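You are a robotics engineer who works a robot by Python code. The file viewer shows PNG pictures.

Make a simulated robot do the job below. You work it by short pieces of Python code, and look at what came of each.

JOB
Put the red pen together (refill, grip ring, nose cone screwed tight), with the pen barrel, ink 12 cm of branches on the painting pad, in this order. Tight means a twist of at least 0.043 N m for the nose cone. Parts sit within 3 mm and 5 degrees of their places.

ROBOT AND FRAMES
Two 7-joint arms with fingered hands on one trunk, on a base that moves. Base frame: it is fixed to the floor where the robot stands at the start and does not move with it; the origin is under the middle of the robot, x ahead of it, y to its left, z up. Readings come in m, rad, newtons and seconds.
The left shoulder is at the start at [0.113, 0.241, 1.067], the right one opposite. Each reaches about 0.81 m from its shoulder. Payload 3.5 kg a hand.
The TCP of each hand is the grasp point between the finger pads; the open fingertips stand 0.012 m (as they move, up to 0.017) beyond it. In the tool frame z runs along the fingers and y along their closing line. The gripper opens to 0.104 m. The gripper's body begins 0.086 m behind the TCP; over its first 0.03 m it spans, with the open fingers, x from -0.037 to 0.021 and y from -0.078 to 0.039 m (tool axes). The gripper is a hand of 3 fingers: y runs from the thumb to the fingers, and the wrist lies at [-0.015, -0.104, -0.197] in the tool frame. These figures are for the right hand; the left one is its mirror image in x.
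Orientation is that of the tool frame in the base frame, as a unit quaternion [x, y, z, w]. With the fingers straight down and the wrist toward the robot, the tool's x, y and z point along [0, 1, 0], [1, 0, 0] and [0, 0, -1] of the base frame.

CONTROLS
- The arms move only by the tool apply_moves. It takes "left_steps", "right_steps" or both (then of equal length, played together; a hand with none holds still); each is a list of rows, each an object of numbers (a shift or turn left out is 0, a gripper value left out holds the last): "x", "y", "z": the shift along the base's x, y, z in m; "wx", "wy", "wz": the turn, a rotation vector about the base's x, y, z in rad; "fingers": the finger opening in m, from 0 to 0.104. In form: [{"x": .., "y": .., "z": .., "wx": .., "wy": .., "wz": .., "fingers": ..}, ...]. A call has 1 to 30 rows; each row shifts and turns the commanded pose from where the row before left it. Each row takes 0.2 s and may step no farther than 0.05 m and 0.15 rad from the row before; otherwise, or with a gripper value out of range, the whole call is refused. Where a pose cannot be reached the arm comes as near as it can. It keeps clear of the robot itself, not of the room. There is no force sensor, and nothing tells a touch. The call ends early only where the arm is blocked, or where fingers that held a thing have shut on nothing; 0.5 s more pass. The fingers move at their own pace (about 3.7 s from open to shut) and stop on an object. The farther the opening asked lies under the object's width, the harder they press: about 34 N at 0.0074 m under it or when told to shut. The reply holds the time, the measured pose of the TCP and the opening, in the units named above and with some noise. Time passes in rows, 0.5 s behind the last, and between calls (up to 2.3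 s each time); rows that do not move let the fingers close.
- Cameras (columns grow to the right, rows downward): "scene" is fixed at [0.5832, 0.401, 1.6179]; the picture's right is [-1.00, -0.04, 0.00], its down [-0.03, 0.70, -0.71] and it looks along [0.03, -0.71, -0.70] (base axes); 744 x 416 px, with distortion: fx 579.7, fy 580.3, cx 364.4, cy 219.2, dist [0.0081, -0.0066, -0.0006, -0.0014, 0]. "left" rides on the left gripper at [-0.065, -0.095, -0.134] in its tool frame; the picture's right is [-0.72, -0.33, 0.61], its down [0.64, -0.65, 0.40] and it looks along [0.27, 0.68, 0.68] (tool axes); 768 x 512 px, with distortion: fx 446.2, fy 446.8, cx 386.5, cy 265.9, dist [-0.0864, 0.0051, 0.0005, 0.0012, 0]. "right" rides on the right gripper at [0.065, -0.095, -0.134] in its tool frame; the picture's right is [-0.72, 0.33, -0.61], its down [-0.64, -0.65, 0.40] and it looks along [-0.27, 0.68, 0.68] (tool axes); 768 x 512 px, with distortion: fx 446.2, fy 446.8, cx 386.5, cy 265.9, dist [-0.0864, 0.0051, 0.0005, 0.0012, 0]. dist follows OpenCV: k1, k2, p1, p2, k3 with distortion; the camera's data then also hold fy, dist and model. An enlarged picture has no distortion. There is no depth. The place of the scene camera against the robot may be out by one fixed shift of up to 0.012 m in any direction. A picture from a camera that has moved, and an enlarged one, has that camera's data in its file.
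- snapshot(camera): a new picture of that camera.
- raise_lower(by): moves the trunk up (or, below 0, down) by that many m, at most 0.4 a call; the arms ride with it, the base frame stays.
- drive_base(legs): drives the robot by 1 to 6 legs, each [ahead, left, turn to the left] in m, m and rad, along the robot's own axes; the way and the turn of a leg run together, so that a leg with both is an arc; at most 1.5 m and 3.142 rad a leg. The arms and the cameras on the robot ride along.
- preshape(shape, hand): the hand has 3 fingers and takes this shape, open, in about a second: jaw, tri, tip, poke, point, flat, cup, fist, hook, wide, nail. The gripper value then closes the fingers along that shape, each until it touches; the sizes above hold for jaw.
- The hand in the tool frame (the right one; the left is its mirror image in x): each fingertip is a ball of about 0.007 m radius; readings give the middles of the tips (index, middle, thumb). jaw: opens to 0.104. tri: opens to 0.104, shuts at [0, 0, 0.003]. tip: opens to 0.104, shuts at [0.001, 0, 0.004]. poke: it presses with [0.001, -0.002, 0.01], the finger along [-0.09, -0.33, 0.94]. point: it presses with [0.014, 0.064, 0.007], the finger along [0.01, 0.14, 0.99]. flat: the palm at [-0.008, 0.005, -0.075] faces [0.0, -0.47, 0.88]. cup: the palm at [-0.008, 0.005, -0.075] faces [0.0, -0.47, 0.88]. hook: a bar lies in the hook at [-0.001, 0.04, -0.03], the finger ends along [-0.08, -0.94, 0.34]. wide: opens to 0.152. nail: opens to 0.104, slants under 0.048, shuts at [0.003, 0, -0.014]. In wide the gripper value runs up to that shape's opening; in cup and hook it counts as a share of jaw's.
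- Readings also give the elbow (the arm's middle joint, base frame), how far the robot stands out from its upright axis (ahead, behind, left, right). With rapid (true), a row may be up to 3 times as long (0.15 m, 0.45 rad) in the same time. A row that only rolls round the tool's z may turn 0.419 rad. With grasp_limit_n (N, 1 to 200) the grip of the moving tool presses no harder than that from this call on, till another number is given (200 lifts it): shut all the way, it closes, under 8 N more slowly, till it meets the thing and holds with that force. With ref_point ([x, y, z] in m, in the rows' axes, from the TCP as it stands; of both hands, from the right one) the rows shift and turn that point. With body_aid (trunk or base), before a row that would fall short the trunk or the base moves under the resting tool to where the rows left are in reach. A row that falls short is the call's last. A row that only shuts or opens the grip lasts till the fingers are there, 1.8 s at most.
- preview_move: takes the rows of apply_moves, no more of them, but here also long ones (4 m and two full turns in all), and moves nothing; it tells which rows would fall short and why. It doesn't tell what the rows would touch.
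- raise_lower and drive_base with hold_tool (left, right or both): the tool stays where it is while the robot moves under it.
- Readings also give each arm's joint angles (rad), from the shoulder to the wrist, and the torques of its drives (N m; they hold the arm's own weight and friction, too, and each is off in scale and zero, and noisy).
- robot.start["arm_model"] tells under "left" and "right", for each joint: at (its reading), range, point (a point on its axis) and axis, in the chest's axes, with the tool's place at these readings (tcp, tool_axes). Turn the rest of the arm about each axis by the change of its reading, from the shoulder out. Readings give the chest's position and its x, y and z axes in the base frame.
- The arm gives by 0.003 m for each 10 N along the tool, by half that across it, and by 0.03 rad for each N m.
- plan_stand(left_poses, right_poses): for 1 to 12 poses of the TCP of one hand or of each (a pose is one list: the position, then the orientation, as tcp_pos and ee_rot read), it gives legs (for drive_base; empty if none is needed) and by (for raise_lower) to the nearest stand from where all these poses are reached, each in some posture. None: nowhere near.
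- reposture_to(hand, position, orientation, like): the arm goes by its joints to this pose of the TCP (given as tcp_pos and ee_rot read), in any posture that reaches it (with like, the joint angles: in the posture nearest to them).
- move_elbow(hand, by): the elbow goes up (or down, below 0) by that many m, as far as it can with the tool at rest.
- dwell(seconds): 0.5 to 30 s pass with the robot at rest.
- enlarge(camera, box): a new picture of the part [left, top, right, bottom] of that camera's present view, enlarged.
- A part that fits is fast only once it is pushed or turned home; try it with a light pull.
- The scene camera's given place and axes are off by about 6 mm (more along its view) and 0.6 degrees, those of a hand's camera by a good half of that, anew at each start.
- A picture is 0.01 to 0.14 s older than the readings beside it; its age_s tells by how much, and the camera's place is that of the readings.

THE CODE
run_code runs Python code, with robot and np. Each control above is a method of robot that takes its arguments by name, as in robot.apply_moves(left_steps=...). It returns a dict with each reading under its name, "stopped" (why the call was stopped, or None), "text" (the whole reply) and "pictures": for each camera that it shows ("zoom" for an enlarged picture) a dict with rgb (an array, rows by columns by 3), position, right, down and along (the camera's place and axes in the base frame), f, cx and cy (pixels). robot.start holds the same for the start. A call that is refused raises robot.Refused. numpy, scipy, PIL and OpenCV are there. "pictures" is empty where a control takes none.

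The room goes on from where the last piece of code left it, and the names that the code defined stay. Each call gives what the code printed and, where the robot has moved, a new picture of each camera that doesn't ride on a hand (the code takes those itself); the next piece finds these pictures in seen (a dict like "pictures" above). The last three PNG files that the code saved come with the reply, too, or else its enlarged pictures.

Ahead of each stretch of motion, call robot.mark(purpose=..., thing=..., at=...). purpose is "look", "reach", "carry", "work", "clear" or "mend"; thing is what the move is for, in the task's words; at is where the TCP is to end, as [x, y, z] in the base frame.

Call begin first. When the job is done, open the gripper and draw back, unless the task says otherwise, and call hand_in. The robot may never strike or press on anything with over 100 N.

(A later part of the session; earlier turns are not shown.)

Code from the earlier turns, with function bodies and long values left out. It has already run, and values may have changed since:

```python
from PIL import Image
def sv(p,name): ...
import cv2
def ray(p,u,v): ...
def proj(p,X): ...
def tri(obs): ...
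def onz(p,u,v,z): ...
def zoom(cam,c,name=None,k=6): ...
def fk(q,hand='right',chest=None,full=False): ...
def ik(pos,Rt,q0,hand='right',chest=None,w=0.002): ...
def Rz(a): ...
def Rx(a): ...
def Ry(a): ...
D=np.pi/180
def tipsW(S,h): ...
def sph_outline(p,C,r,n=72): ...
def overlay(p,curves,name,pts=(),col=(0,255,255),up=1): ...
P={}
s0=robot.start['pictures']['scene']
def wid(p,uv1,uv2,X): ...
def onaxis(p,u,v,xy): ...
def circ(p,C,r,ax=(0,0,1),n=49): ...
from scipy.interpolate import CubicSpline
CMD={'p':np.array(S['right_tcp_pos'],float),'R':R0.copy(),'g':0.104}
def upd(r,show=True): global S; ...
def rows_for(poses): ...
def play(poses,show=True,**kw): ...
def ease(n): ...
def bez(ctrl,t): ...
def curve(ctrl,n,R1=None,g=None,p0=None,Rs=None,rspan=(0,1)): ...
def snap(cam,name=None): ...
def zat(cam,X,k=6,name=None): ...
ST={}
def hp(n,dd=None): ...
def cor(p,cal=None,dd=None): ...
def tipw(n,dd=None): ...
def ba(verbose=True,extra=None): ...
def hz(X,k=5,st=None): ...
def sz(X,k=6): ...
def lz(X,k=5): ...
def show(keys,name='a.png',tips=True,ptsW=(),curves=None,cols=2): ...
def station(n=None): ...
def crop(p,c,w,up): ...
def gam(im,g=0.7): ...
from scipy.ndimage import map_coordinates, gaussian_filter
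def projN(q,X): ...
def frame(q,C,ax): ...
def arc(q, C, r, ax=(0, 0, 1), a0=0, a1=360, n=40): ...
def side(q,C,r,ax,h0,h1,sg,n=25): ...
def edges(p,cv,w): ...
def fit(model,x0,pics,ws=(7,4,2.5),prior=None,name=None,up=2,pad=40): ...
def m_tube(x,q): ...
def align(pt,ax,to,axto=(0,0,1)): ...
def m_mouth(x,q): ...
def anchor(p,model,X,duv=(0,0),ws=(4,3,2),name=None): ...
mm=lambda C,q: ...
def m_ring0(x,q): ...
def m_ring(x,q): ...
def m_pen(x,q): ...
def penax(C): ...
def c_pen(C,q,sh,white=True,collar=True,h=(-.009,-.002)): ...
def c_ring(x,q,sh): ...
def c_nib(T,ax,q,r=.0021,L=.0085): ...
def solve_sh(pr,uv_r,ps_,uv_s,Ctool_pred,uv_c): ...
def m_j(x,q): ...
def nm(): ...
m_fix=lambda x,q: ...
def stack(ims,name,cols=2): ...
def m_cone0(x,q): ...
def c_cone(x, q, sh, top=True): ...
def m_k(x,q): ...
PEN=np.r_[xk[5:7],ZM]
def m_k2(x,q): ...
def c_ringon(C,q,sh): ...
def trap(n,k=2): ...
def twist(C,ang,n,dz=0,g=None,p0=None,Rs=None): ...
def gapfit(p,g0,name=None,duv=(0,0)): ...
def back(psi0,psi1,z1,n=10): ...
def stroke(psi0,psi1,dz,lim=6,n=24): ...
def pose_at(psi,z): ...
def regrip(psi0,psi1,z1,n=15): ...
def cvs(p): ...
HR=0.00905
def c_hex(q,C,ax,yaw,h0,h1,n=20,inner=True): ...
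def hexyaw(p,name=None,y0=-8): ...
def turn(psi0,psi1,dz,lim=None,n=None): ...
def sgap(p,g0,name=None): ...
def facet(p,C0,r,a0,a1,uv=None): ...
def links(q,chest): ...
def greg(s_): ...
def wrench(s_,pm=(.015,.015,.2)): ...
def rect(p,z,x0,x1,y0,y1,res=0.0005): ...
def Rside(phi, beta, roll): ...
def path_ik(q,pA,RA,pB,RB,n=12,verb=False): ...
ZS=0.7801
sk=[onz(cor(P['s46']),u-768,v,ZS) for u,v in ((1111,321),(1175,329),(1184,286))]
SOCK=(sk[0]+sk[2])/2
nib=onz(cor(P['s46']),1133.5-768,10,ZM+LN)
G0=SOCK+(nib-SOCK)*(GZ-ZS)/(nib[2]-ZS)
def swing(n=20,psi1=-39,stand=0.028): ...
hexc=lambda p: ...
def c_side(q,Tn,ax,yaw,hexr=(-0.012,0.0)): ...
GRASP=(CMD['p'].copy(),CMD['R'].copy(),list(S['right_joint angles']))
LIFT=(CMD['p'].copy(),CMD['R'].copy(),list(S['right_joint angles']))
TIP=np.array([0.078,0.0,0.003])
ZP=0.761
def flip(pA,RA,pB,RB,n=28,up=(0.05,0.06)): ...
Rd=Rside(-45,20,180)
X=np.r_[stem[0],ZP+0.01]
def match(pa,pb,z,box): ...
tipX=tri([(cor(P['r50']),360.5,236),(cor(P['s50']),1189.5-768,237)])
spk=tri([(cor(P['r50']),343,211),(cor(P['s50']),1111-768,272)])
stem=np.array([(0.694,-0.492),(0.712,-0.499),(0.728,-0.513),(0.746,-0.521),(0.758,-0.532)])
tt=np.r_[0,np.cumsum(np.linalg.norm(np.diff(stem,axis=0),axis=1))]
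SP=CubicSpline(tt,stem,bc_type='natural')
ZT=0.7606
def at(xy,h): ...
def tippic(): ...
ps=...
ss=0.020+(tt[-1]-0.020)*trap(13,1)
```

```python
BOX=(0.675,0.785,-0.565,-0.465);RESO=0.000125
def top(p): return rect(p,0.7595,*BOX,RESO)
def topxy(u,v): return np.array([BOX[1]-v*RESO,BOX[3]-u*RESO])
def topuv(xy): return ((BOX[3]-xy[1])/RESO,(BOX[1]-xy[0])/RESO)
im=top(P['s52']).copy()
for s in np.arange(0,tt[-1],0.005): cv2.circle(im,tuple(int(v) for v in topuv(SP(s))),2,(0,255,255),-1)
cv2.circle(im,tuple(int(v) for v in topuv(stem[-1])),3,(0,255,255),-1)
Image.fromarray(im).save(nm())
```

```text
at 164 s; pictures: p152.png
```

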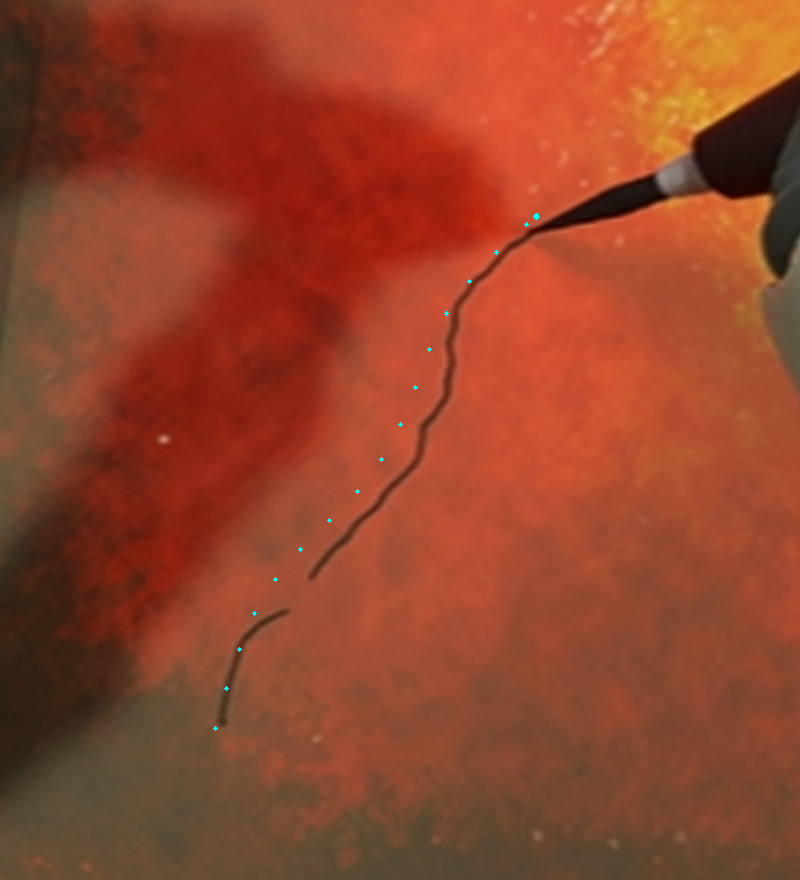

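```python
def twig(px,off):
    Wd=np.array([topxy(*p_) for p_ in px])+off;t=np.r_[0,np.cumsum(np.linalg.norm(np.diff(Wd,axis=0),axis=1))]
    return CubicSpline(t,Wd,bc_type='natural'),t[-1]
def curxy(): return (CMD['p']+Rd@TIP)[:2]
def hop(a,b,n=5):
    return [at(a,0.002)]+[at(a+(b-a)*t,0.0035+0.003*np.sin(np.pi*t)) for t in ease(n)]
def draw(sp,L,dep,n=None):
    n=n or int(L/0.004)+2
    return [at(sp(0),0.0005),at(sp(0),dep)]+[at(sp(L*t),dep) for t in trap(n,1)]+[at(sp(L),dep)]
tw1,L1=twig([(452,345),(432,280),(402,218)],[0.0012,0.0])
tw2,L2=twig([(400,480),(480,462),(560,425)],[0.0012,0.0005])
robot.mark(purpose='work',thing='branches on the painting pad',at=at(tw1(L1),0)[0].tolist())
ps=hop(curxy(),tw1(0),3)+draw(tw1,L1,-0.0017)+hop(tw1(L1),tw2(0),4)
r=play(ps);n=station()
P['t3']=tippic();P['s53']=sz(X+[0.02,0,0.02])
def topshow(p,tws):
    im=top(p).copy()
    for sp,L in tws:
        for s in np.linspace(0,L,6): cv2.circle(im,tuple(int(v) for v in topuv(sp(s))),2,(0,255,255),-1)
    return im
stack([topshow(P['s53'],[(tw1,L1),(tw2,L2)]),P['t3']['rgb']],nm())
```

```text
t 167.7 stopped None cmd [ 0.7431 -0.5314  0.8384] err mm [-1.0705  0.7705  1.2779] rot err [-0.0055  0.0036  0.0045]
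  open 0.0112 [[0.0086, 0.0122, 0.0037], [-0.0089, 0.0119, 0.0046], [0.0004, -0.014, 0.003]] 
  q [1.592, 1.054, -1.714, 1.203, -0.29, -0.262, 0.6] tau [9.39, 4.14, 5.4, 0.22, -0.04, -0.43, 0.03]
at 168 s; pictures: scene, p153.png
```

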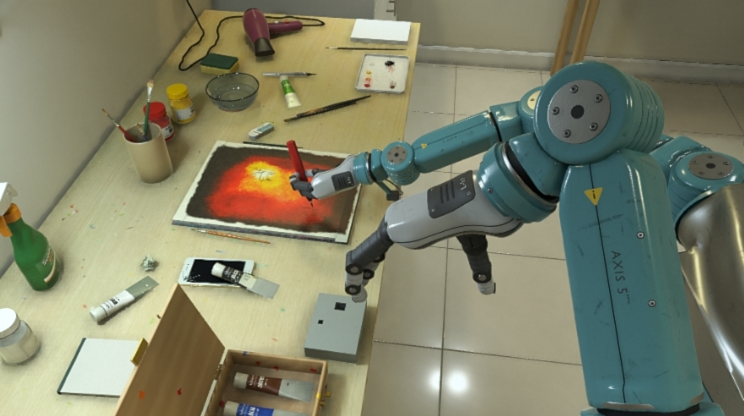

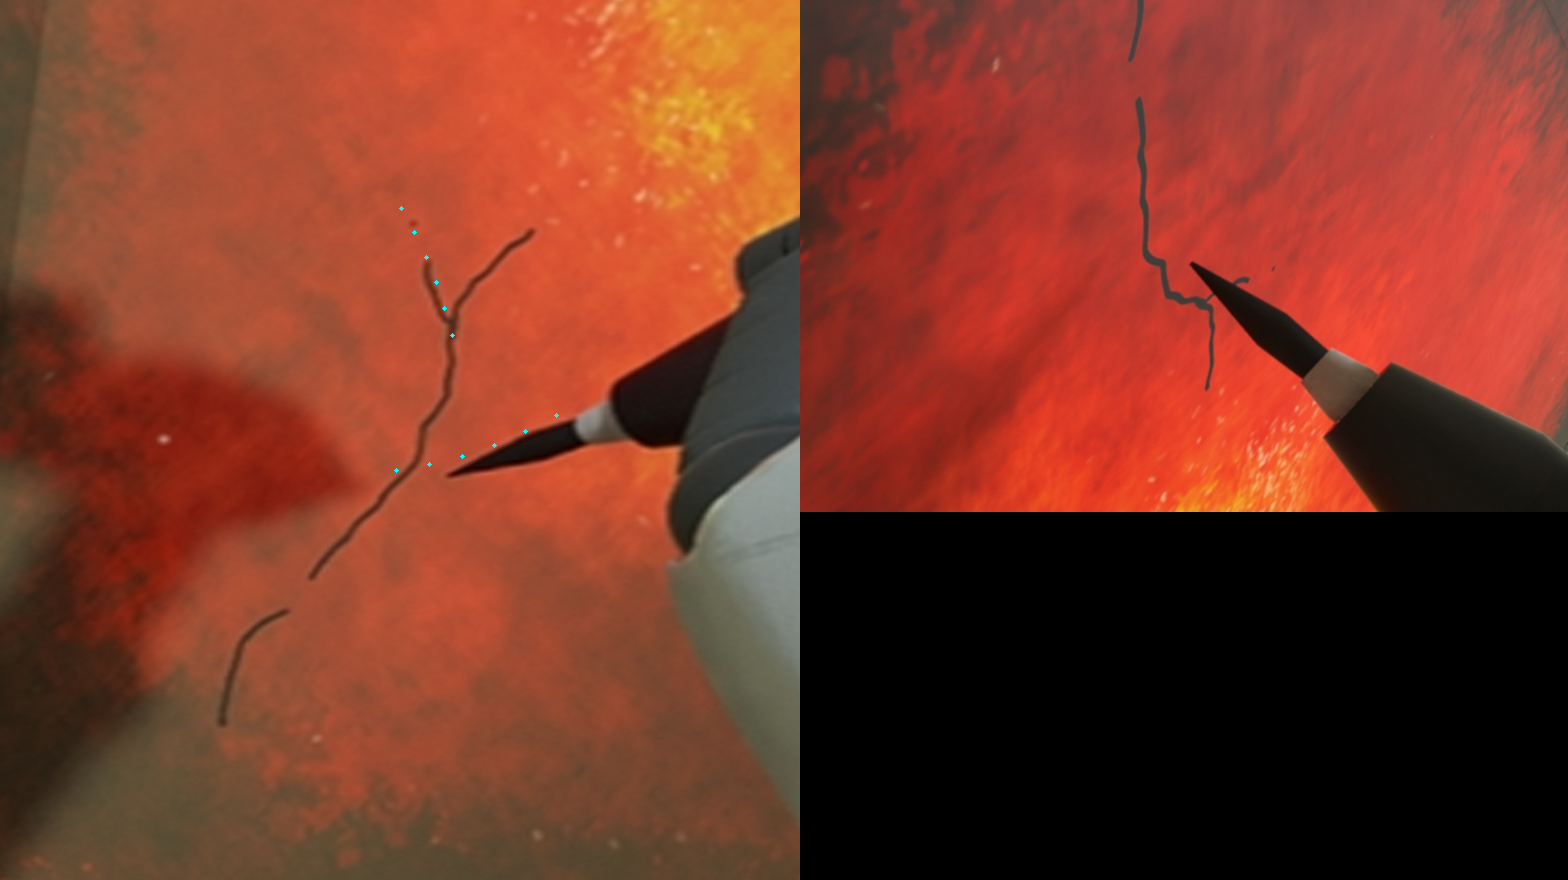

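```python
tw2,L2=twig([(400,480),(505,460),(605,410)],[0.0012,0.0005])
tw3,L3=twig([(282,615),(310,578),(312,490),(296,405)],[0.0008,0.0003])
robot.mark(purpose='work',thing='branches on the painting pad',at=at(tw2(L2),0)[0].tolist())
ps=draw(tw2,L2,-0.0029)+hop(tw2(L2),tw3(0),4)
r=play(ps);n=station()
P['t4']=tippic();P['s54']=sz(X+[0.02,0,0.02])
stack([topshow(P['s54'],[(tw3,L3),(tw2,L2)]),P['t4']['rgb']],nm());print(L2,L3)
```

```text
t 171.2 stopped None cmd [ 0.7258 -0.5168  0.8384] err mm [-0.4955  0.9205  0.8779] rot err [-0.0055  0.0036  0.0045]
  open 0.0112 [[0.0086, 0.0122, 0.0037], [-0.0089, 0.0119, 0.0046], [0.0004, -0.014, 0.003]] 
  q [1.648, 1.103, -1.803, 1.344, -0.286, -0.356, 0.623] tau [9.05, 3.39, 5.48, 0.27, -0.09, -0.35, 0.03]
0.02733639881339365 0.02761449120447714
at 171 s; pictures: scene, p154.png
```

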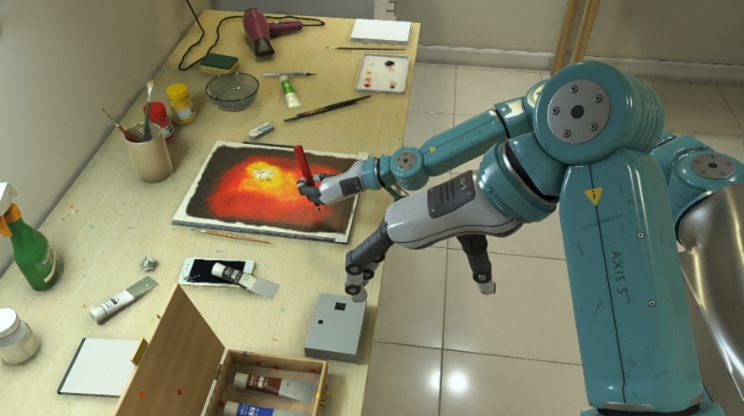

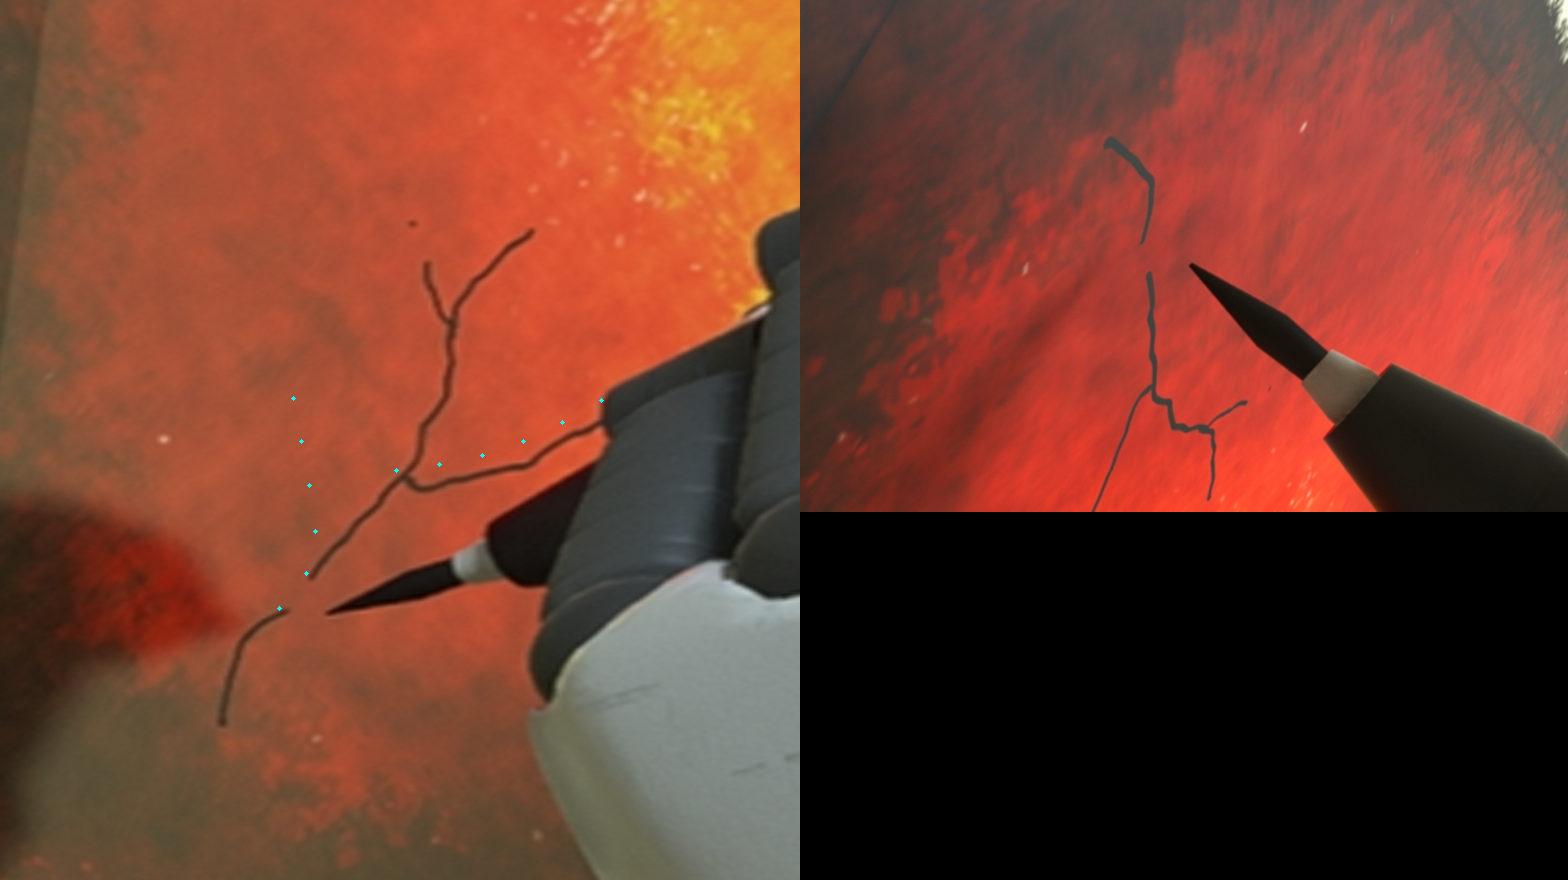

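```python
tw3,L3=twig([(280,612),(306,570),(306,475),(285,380)],[0.0008,0.0003])
robot.mark(purpose='work',thing='branches on the painting pad',at=at(tw3(L3),0)[0].tolist())
e_=tw3(L3)
ps=draw(tw3,L3,-0.0029)+[at(e_,0.002),at(e_+[-0.002,0.003],0.008),at(e_+[-0.008,0.012],0.015),at(e_+[-0.014,0.022],0.020),at(e_+[-0.017,0.027],0.022)]
r=play(ps);n=station()
P['t5']=tippic();P['s55']=sz(X+[0.02,0,0.02]);P['r55']=hz(np.array([0.725,-0.515,0.7595]),3)
stack([top(P['s55']),P['r55']['rgb']],nm())
```

```text
t 174.8 stopped None cmd [ 0.7382 -0.4902  0.8569] err mm [-2.8705  0.0955  1.8779] rot err [-0.0055  0.0036  0.0045]
  open 0.0101 [[0.0086, 0.0122, 0.0037], [-0.0085, 0.012, 0.0041], [0.0004, -0.014, 0.003]] 
  q [1.742, 1.065, -1.874, 1.386, -0.143, -0.419, 0.524] tau [9.47, 1.73, 5.71, -0.12, -0.15, -0.27, 0.04]
at 175 s; pictures: scene, p155.png
```

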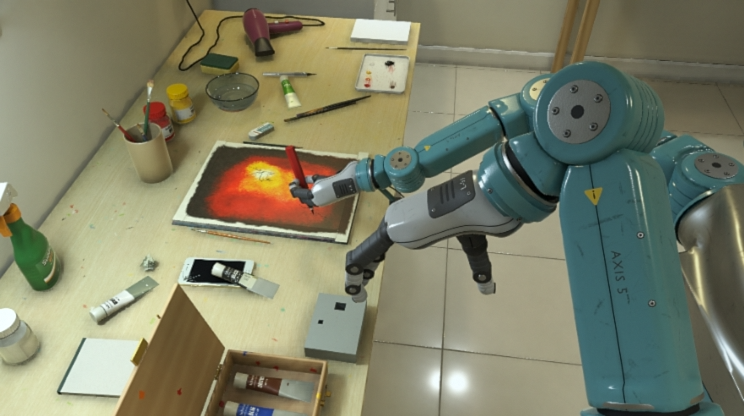

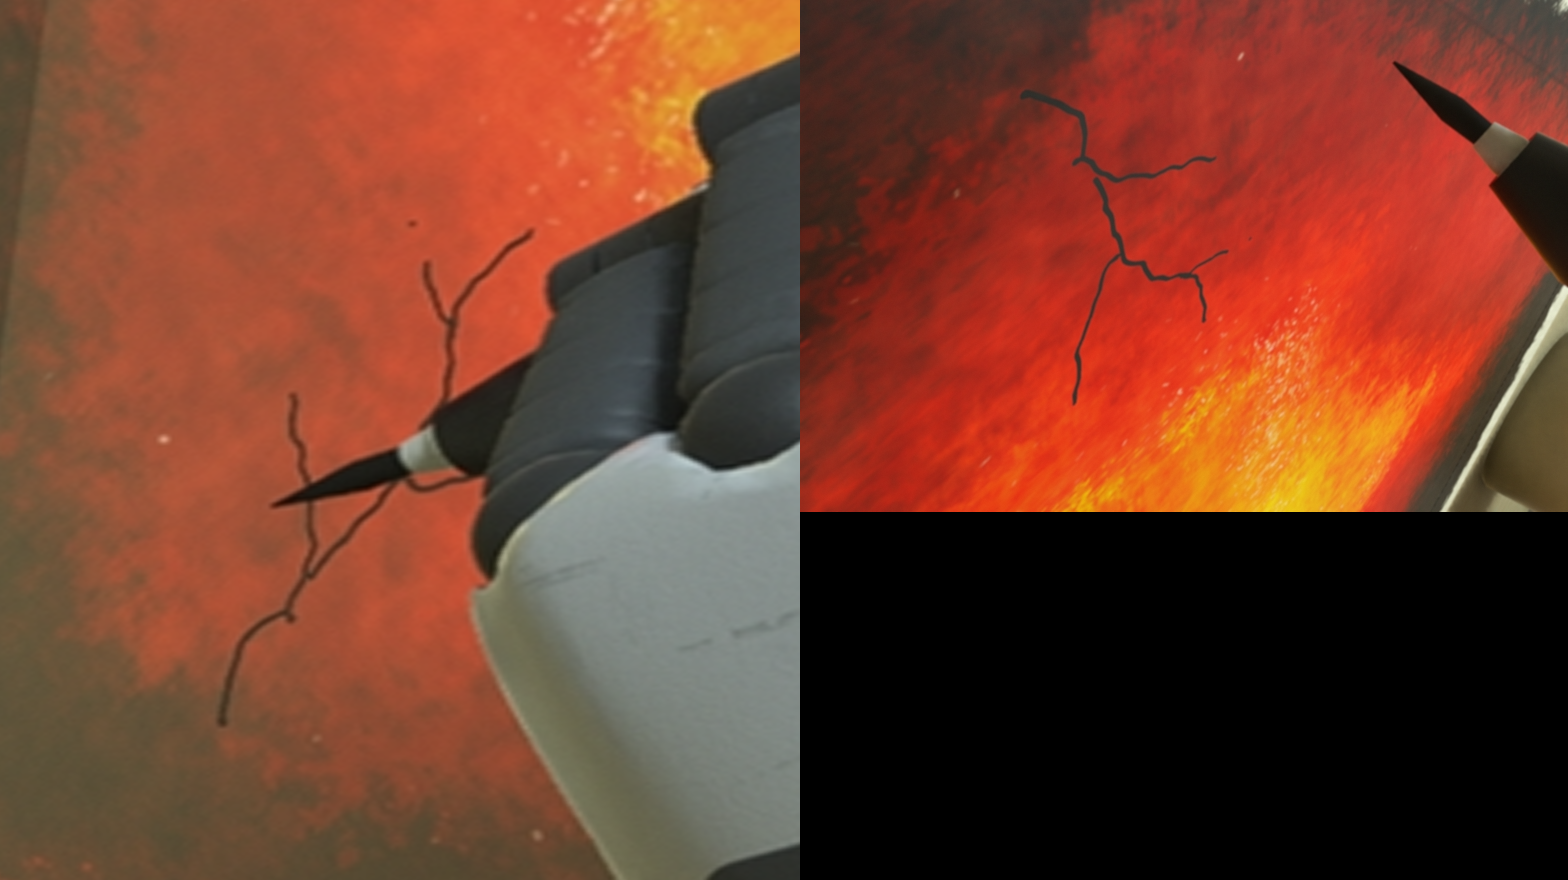

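```python
pB=LIFT[0]+[0,0,0.001]
ps,w=flip(CMD['p'],CMD['R'],pB,LIFT[1],up=(0.06,0.09))
pv=robot.preview_move(right_steps=rows_for(ps+[(GRASP[0],GRASP[1],None)]))['text'];print(pv);assert 'every row is in reach' in pv
robot.mark(purpose='carry',thing='pen barrel',at=GRASP[0].tolist())
r=play(ps);n=station();ST[n]['d'][:3]=[0.0,0.0031,0.0017];print(LIFT[2])
P['s56']=sz(G0+[0,0,.02]);P['r56']=hz(G0+[0,0,.060],1.8);P['r56t']=hz(SOCK+[0,0,.006],4);P['s56p']=sz(X+[0.02,0,0.02]);P['s56n']=sz(G0+[0,0,.06])
show(['r56','s56','r56t','s56p'],nm(),tips=False,ptsW=[nib+[0,0,.035]]+sk)
Image.fromarray(top(P['s56p'])).save(nm())
```

```text
every row is in reach
right fingertips at the last pose, as now bent (base frame): [[0.658, -0.249, 0.844], [0.658, -0.249, 0.827], [0.637, -0.234, 0.834]]
t 180.7 stopped None cmd [ 0.6475 -0.2464  0.8678] err mm [-1.3357  0.6087  1.    ] rot err [-0.0032 -0.0063  0.0005]
  open 0.0101 [[0.0086, 0.0122, 0.0037], [-0.0085, 0.012, 0.0041], [0.0004, -0.014, 0.003]] 
  q [0.452, 0.747, -0.38, 1.794, -0.312, -0.178, 2.635] tau [6.2, 8.06, 4.65, 4.52, -0.08, 0.53, 0.0]
[0.45, 0.744, -0.375, 1.796, -0.265, -0.182, 2.587]
at 181 s; pictures: scene, p156.png, p157.png
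```

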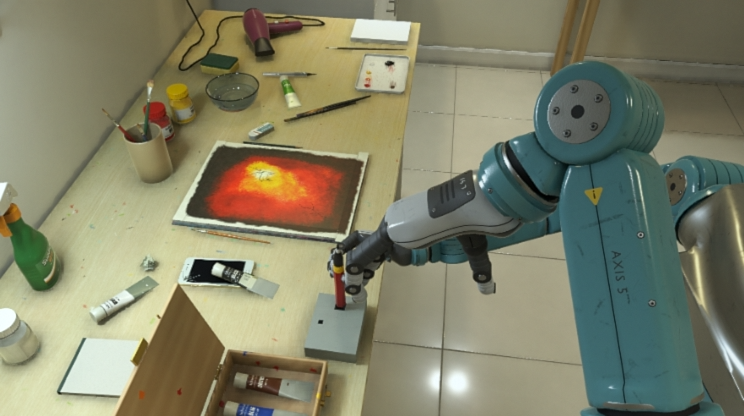

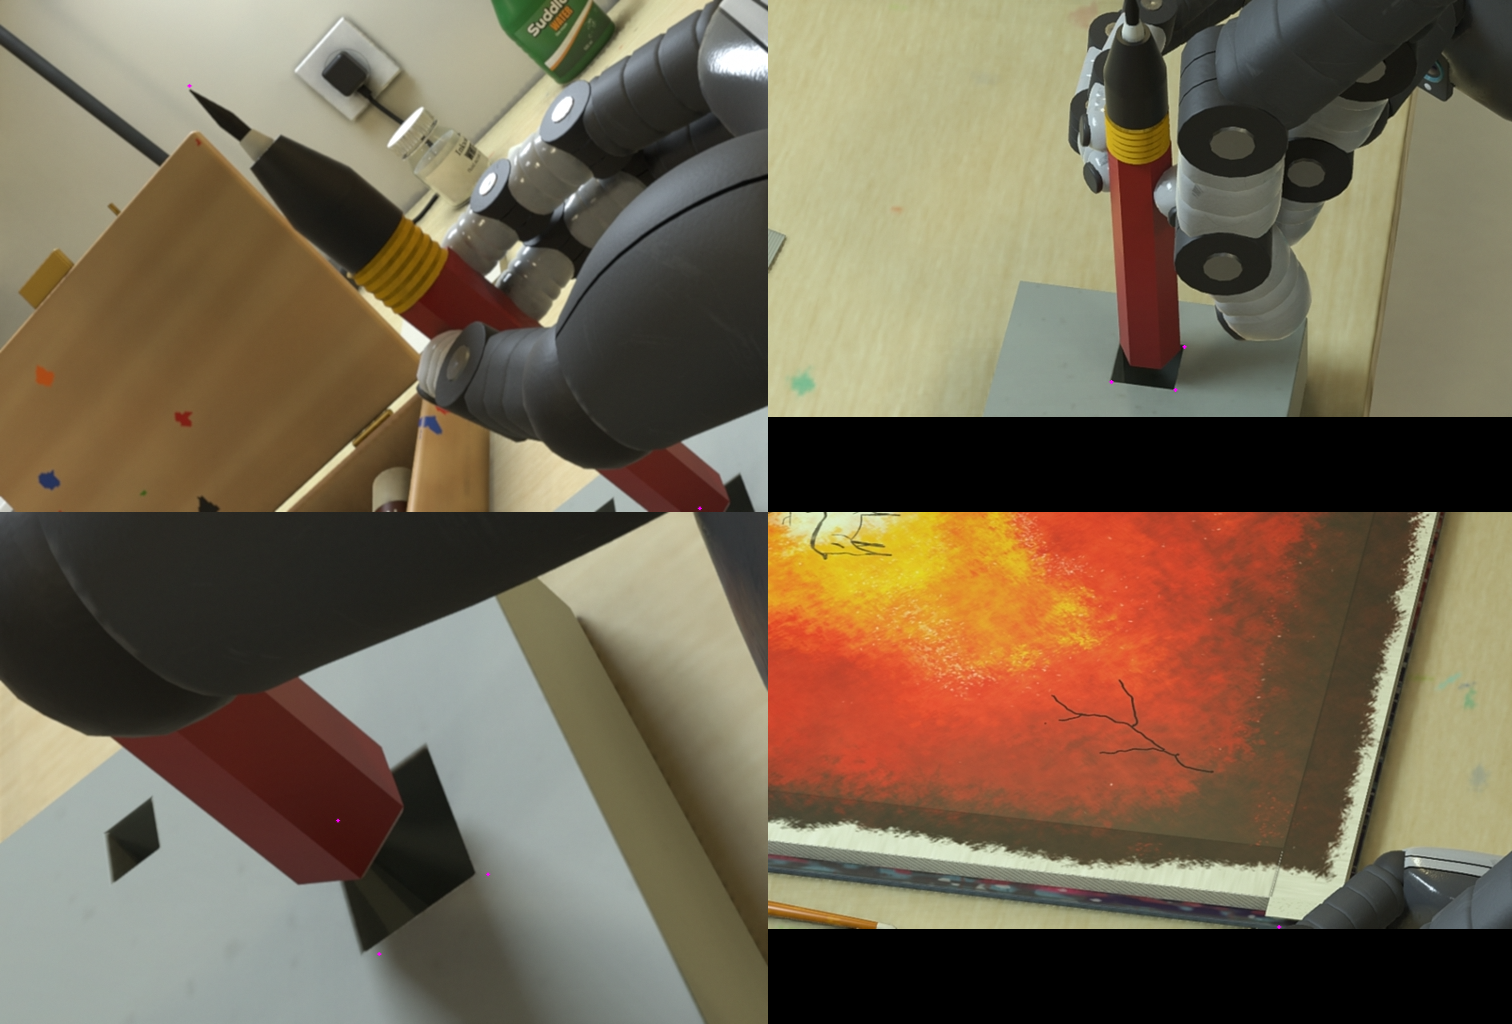

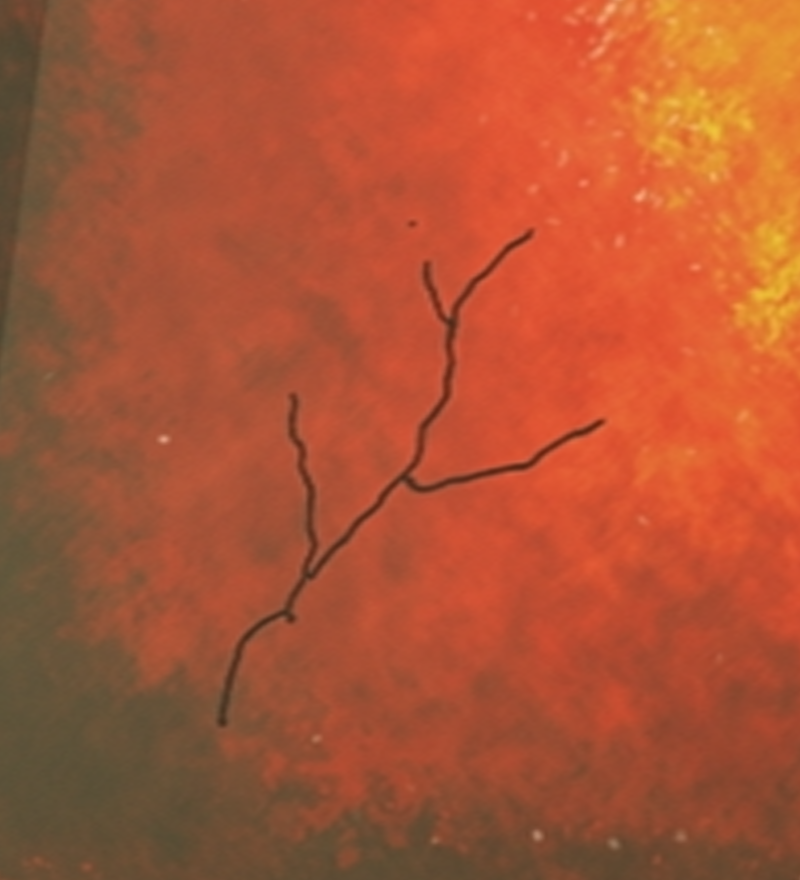

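```python
polys=[[(222,724),(240,648),(262,622),(288,611)],[(311,578),(415,465),(424,428),(445,398),(457,305),(505,252),(533,231)],[(449,323),(434,296),(427,262)],[(406,480),(421,490),(528,464),(560,441),(604,421)],[(288,611),(315,550),(310,480),(293,432),(293,394)]]
print('ink cm',sum(np.linalg.norm(np.diff(np.array(p_,float),axis=0),axis=1).sum() for p_ in polys)*RESO*100)
np.set_printoptions(precision=5)
def seg(q,A,B,t0=.1,t1=.9,n=10): return projN(q,A+(B-A)*np.linspace(t0,t1,n)[:,None])
def c_sock(q,x,sh):
    C=np.r_[x[:2],ZS]-(sh if q['cam']=='right' else 0);ex=Rz(x[2])[:,0]*x[3];ey=Rz(x[2])[:,1]*x[4]
    a,b,c,d=C+ex+ey,C-ex+ey,C-ex-ey,C+ex-ey
    if q['cam']=='right': return [seg(q,b,c,n=20),seg(q,b,a,.08,.5),seg(q,c,d,n=20),seg(q,d,a,.05,.25,6)]
    return [seg(q,a,b,n=20),seg(q,b,c,.1,.6),seg(q,a,d,.1,.7)]
def c_tail(q,x,sh):
    B=x[:3]-(sh if q['cam']=='right' else 0);ax=np.array([x[3],x[4],1.]);ax/=np.linalg.norm(ax)
    ed=c_hex(q,B,ax,x[5],0,0.001,2);V=[e[0] for e in ed]
    cv=[V[i]+(V[i+1]-V[i])*np.linspace(.15,.85,8)[:,None] for i in range(3)]
    cv+=c_hex(q,B,ax,x[5],0.002,0.012 if q['cam']=='right' else 0.03,12)
    return cv
def m_ret(x,q): return c_tail(q,x[:6],x[11:14])+c_sock(q,x[6:11],x[11:14])
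q=cor(P['r56t']);o,d=ray(q,361,953-512);v=sk[1]-o;sh0=v-d*(v@d);ST[P['r56t']['st']]['d'][:3]+=sh0;print(sh0)
V=tri([(cor(P['r56t']),362,878-512),(cor(P['s56']),1163-768,369)]);print(V)
B0=V[0]-HR*np.array([np.cos(112*D),np.sin(112*D),0])
xq=fit(m_ret,np.r_[B0,0.008,0,-8*D,SOCK[:2],-7.3*D,.0098,.0082,0,0,0],[P['r56t'],P['s56']],ws=(7,5,3,2.5),name=nm(),up=3,pad=15,prior=np.r_[[1]*11,.001,.001,.001])
ST[P['r56t']['st']]['d'][:3]+=xq[11:14]
print('tail-socket',xq[:3]-np.r_[xq[6:8],ZS],'yaw',xq[5]/D,xq[8]/D)
stack([P['s56n']['rgb']],nm())
```

```text
ink cm 13.452889137181135
[-0.00056 -0.0015  -0.00119]
(array([ 0.64451, -0.23668,  0.78342]), [0.0004439646201199133, 0.0004439646201196882])
fit [ 0.64874 -0.24514  0.78258  0.00229 -0.00784 -0.10402  0.64938 -0.24112 -0.13485  0.00978  0.00846  0.00027 -0.0001   0.00027] n 201 med res 0.12
tail-socket [-0.00064 -0.00402  0.00248] yaw -5.960154782235934 -7.726192992359558
at 181 s; pictures: p158.png, p159.png
```

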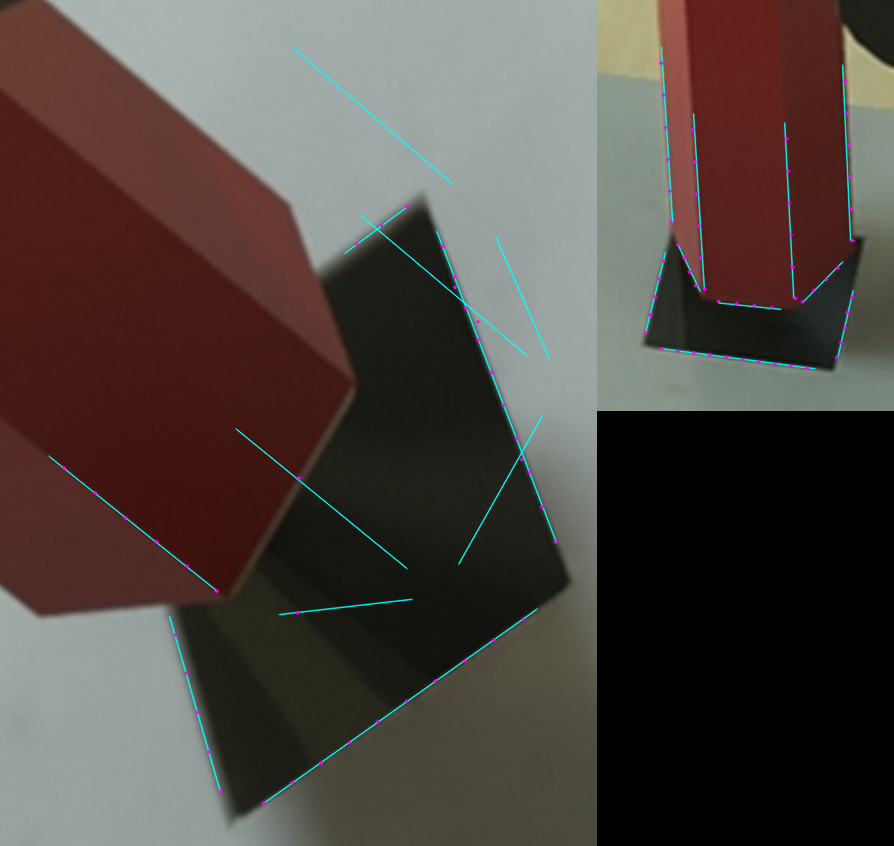

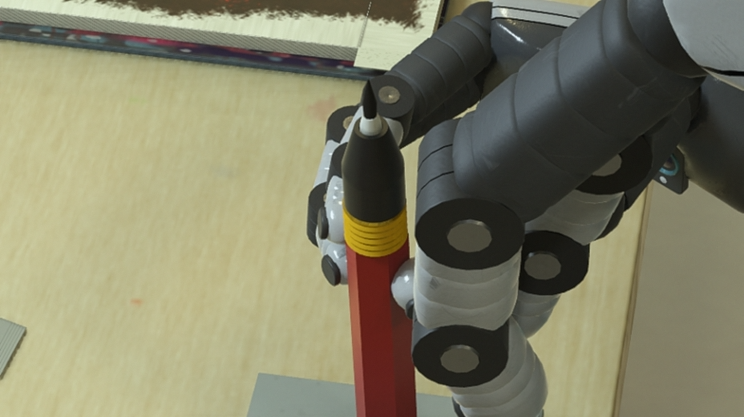

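```python
V=tri([(cor(P['r56t']),299,884-512),(cor(P['s56']),1163-768,369)]);print(V)
B0=V[0]-HR*np.array([np.cos(113*D),np.sin(113*D),0])
xq=fit(m_ret,np.r_[B0,0.003,0,-7*D,xq[6:11],0,0,0],[P['r56t'],P['s56']],ws=(7,5,3,2.5),name=nm(),up=3,pad=15,prior=np.r_[[1]*11,.001,.001,.001])
ST[P['r56t']['st']]['d'][:3]+=xq[11:14]
print('tail-socket',xq[:3]-np.r_[xq[6:8],ZS],'yaw',xq[5]/D,xq[8]/D)
Tn=tri([(cor(P['r56']),189.5,89),(cor(P['s56n']),367,78)]);print(Tn,(Tn[0]-xq[:3])/(Tn[0]-xq[:3])[2])
```

```text
(array([ 0.64404, -0.23183,  0.78983]), [0.00041508198670201597, 0.00041508198670203684])
fit [ 0.64826 -0.24012  0.78938 -0.00324 -0.01012 -0.11947  0.64938 -0.24099 -0.13599  0.00969  0.00835  0.00196  0.00082 -0.0019 ] n 254 med res 0.12
tail-socket [-0.00112  0.00088  0.00928] yaw -6.845017032684859 -7.791448403344145
(array([ 0.64877, -0.24187,  0.94451]), [0.0006461496230041153, 0.0006461496230041685]) [ 0.00329 -0.0113   1.     ]
at 181 s; pictures: p160.png
```

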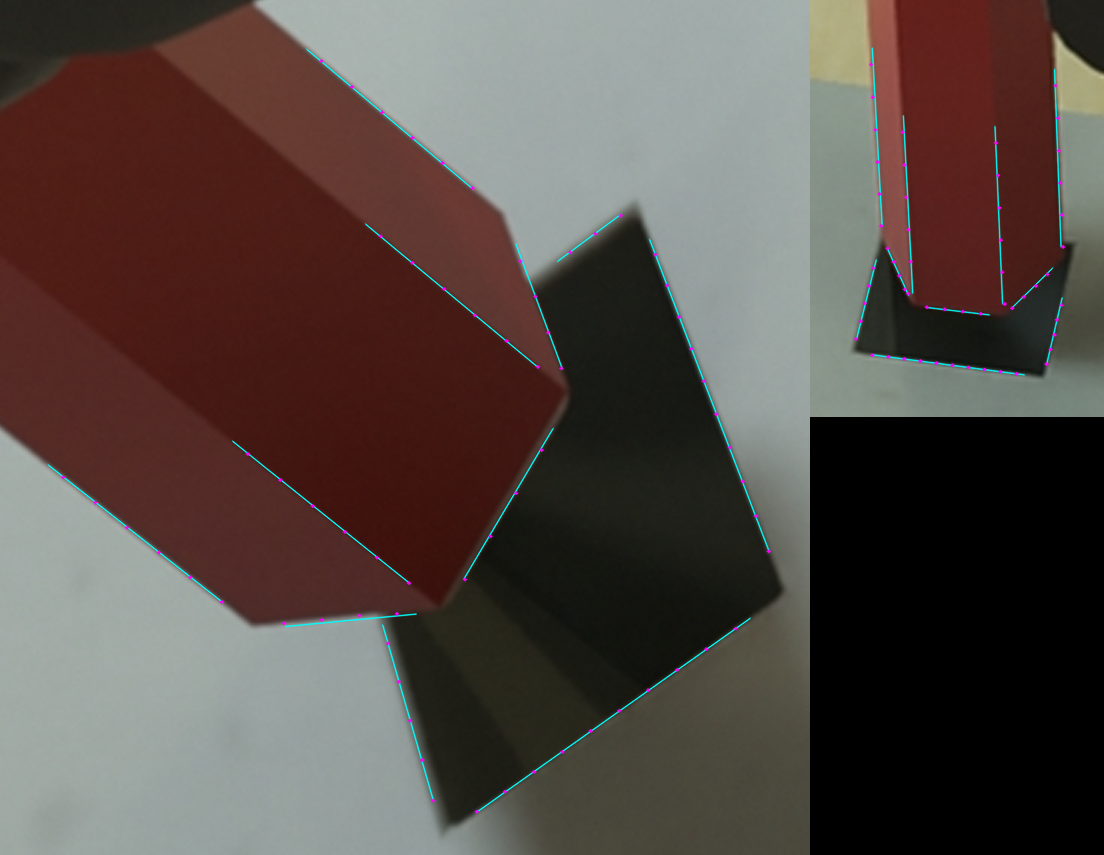

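```python
dprev=ST[max(ST)]['d'].copy()
to=np.r_[xq[6:8],ZS+0.0022]
pp,RR=align(xq[:3],[0,-0.009,1],to);Rr=Rz(-0.8*D);pp=to+Rr@(pp-to);RR=Rr@RR
r=play(curve([pp],3,RR));n=station();ST[n]['d']=dprev.copy()
P['s57']=sz(G0+[0,0,.02]);P['r57t']=hz(SOCK+[0,0,.0],4)
def c_sock(q,x,sh):
    C=np.r_[x[:2],ZS]-(sh if q['cam']=='right' else 0);ex=Rz(x[2])[:,0]*x[3];ey=Rz(x[2])[:,1]*x[4]
    a,b,c,d=C+ex+ey,C-ex+ey,C-ex-ey,C+ex-ey
    if q['cam']=='right': return [seg(q,b,c,n=20),seg(q,b,a,.05,.25),seg(q,c,d,.05,.4)]
    return [seg(q,a,b,n=20),seg(q,b,c,.05,.3),seg(q,a,d,.05,.3)]
m2=lambda x,q:m_ret(np.r_[x[:6],xq[6:11],x[6:9]],q)
xq2=fit(m2,np.r_[to,0,0,-7.7*D,0,0,0],[P['r57t'],P['s57']],ws=(7,5,3,2.5),name=nm(),up=3,pad=25,prior=np.r_[[1]*6,.001,.001,.001])
print('tail-socket',xq2[:3]-np.r_[xq[6:8],ZS],xq2[5]/D)
```

```text
t 181.6 stopped None cmd [ 0.64858 -0.24657  0.86078] err mm [-0.38108  0.8672   3.12428] rot err [-0.00369 -0.00314  0.00377]
  open 0.0109 [[0.0094, 0.0128, 0.0048], [-0.0085, 0.012, 0.0041], [0.0004, -0.014, 0.003]] 
  q [0.445, 0.728, -0.375, 1.78, -0.328, -0.176, 2.623] tau [6.49, 7.52, 4.42, 4.43, -0.12, 0.57, -0.03]
fit [ 0.64868 -0.24043  0.78351  0.00497 -0.00684 -0.12076  0.00035  0.00042  0.00076] n 233 med res 0.13
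tail-socket [-0.0007   0.00057  0.00341] -6.919087942993493
at 182 s; pictures: scene, p161.png
```

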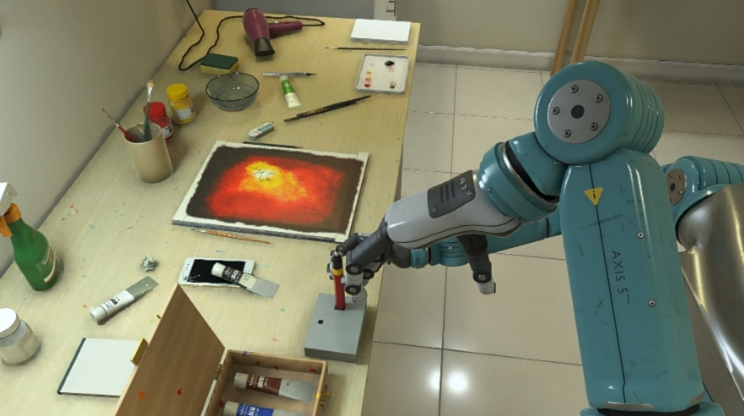

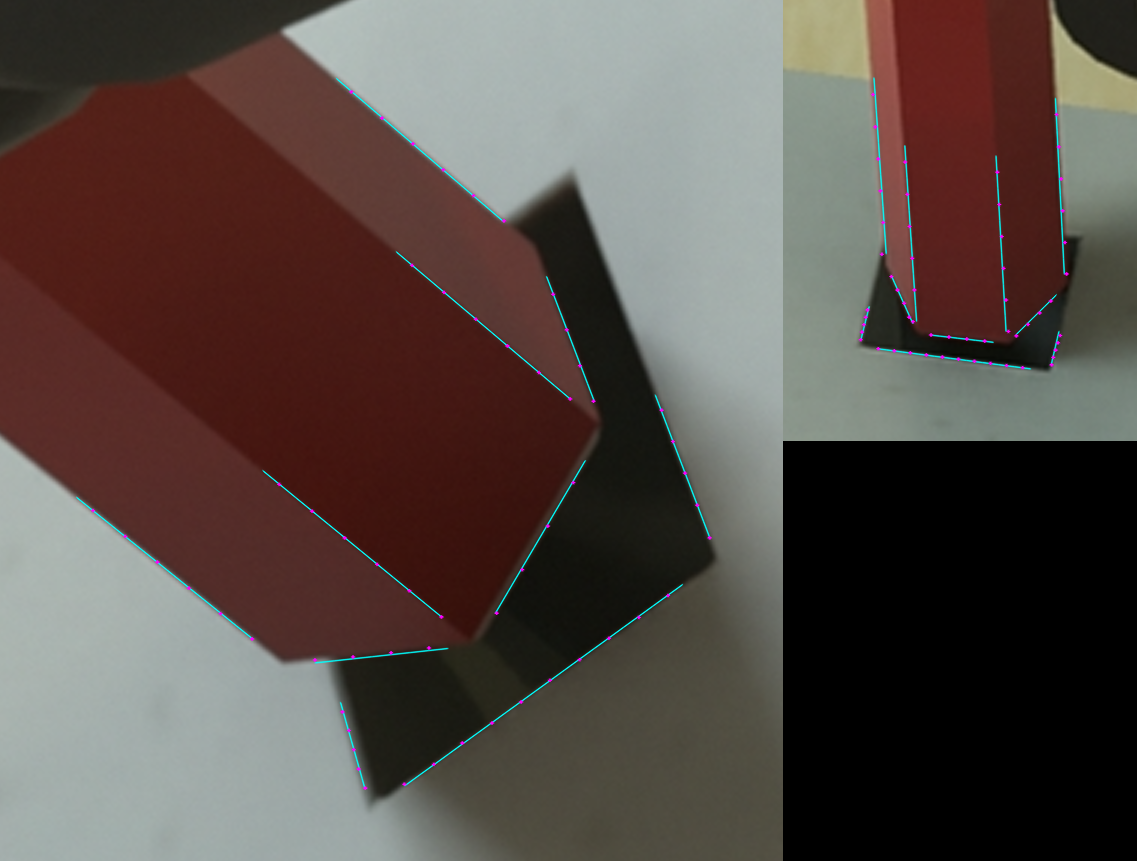

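```python
p0=CMD['p']+[0.0008,-0.00065,0]
r=play([(p0+[0,0,dz],CMD['R'],None) for dz in (-0.0005,-0.0018,-0.0035,-0.0055,-0.0075)]);n=station();ST[n]['d']=dprev.copy()
P['s58']=sz(G0+[0,0,.02]);P['r58t']=hz(SOCK+[0,0,.0],4)
show(['r58t','s58'],nm(),tips=False)
```

```text
t 182.9 stopped None cmd [ 0.64938 -0.24722  0.85328] err mm [-0.38108  0.4172   1.22428] rot err [-0.00369 -0.00314  0.00377]
  open 0.0109 [[0.0094, 0.0128, 0.0048], [-0.0085, 0.012, 0.0041], [0.0004, -0.014, 0.003]] 
  q [0.438, 0.707, -0.363, 1.756, -0.339, -0.15, 2.613] tau [5.75, 7.47, 4.63, 4.55, -0.07, 0.58, 0.01]
at 183 s; pictures: scene, p162.png
```

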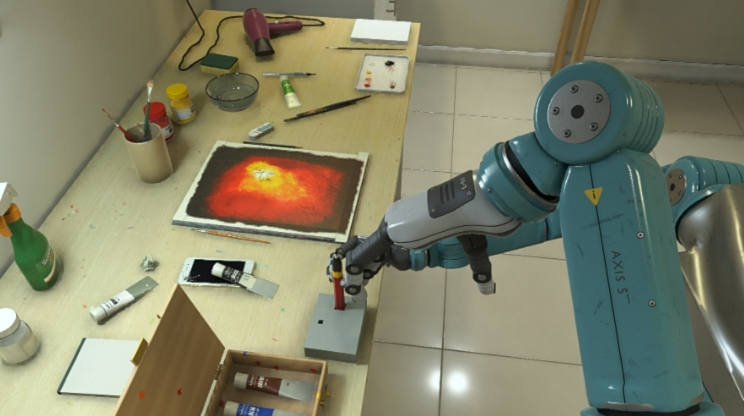

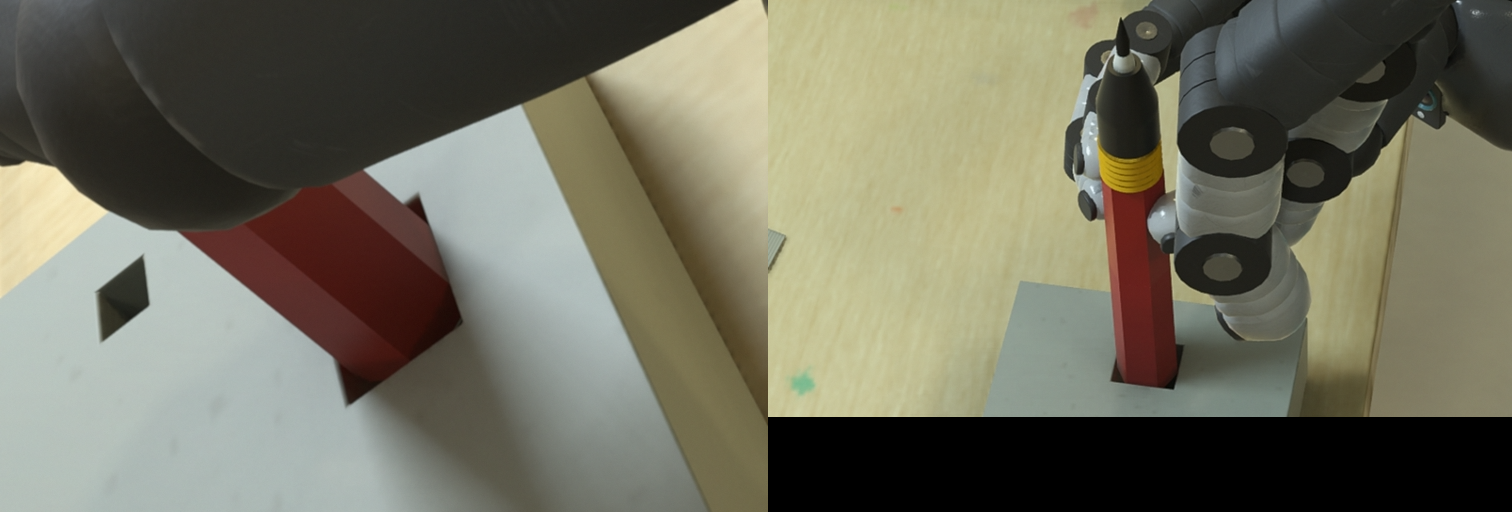

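```python
end=np.array([CMD['p'][0]-0.0008,CMD['p'][1]+0.0004,0.8322])
ps=curve([end],6)
r=play(ps)
out=end-CMD['R'][:,2]*0.13+[0,0,0.06]
robot.mark(purpose='clear',thing='pen barrel',at=out.tolist())
r=play([(end,CMD['R'],0.036)]+curve([end-CMD['R'][:,2]*0.07,out],9,g=0.09));n=station()
P['s59']=sz(G0+[0,0,.0]);P['r59']=hz(G0+[0,0,.02],2.5);P['s59p']=sz(X+[0.02,0,0.02])
show(['r59','s59','s59p'],nm(),tips=False,ptsW=[nib])
fin=snap('scene');dif=np.abs(fin['rgb'].astype(float)-s0['rgb'].astype(float)).max(-1)
stack([s0['rgb'],fin['rgb'],np.repeat(np.clip(dif*3,0,255)[...,None],3,-1)],nm())
PENs=PEN.copy();PEN[1]=nib[1];print(sgap(P['s46'],.0004),sgap(P['s59'],.0004));PEN=PENs
```

```text
t 184.4 stopped None cmd [ 0.64858 -0.24682  0.8322 ] err mm [-0.88108  0.4172   1.7    ] rot err [-0.00245 -0.00568  0.00378]
  open 0.0109 [[0.0094, 0.0128, 0.0048], [-0.0085, 0.012, 0.0041], [0.0004, -0.014, 0.003]] 
  q [0.408, 0.644, -0.33, 1.698, -0.37, -0.087, 2.583] tau [6.0, 7.33, 3.92, 4.49, -0.02, 0.48, -0.03]
t 187.8 stopped None cmd [ 0.56837 -0.34911  0.89313] err mm [-1.96648  1.01456  1.36933] rot err [-0.00498 -0.0069   0.00633]
  open 0.0911 [[0.009, 0.0522, 0.0046], [-0.0081, 0.0519, 0.0035], [-0.0002, -0.053, 0.0031]] 
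  q [-0.04, 0.962, 0.094, 1.955, -0.183, 0.003, 2.681] tau [3.43, 11.92, 5.09, 3.66, 0.05, 0.47, 0.03]
fit [ 0.64885 -0.00048  0.00069] n 70 med res 0.15
fit [ 0.6488  -0.00023  0.00058] n 70 med res 0.24
0.6933342799678659 0.5764014457561096
at 188 s; pictures: scene, p163.png, p164.png
```

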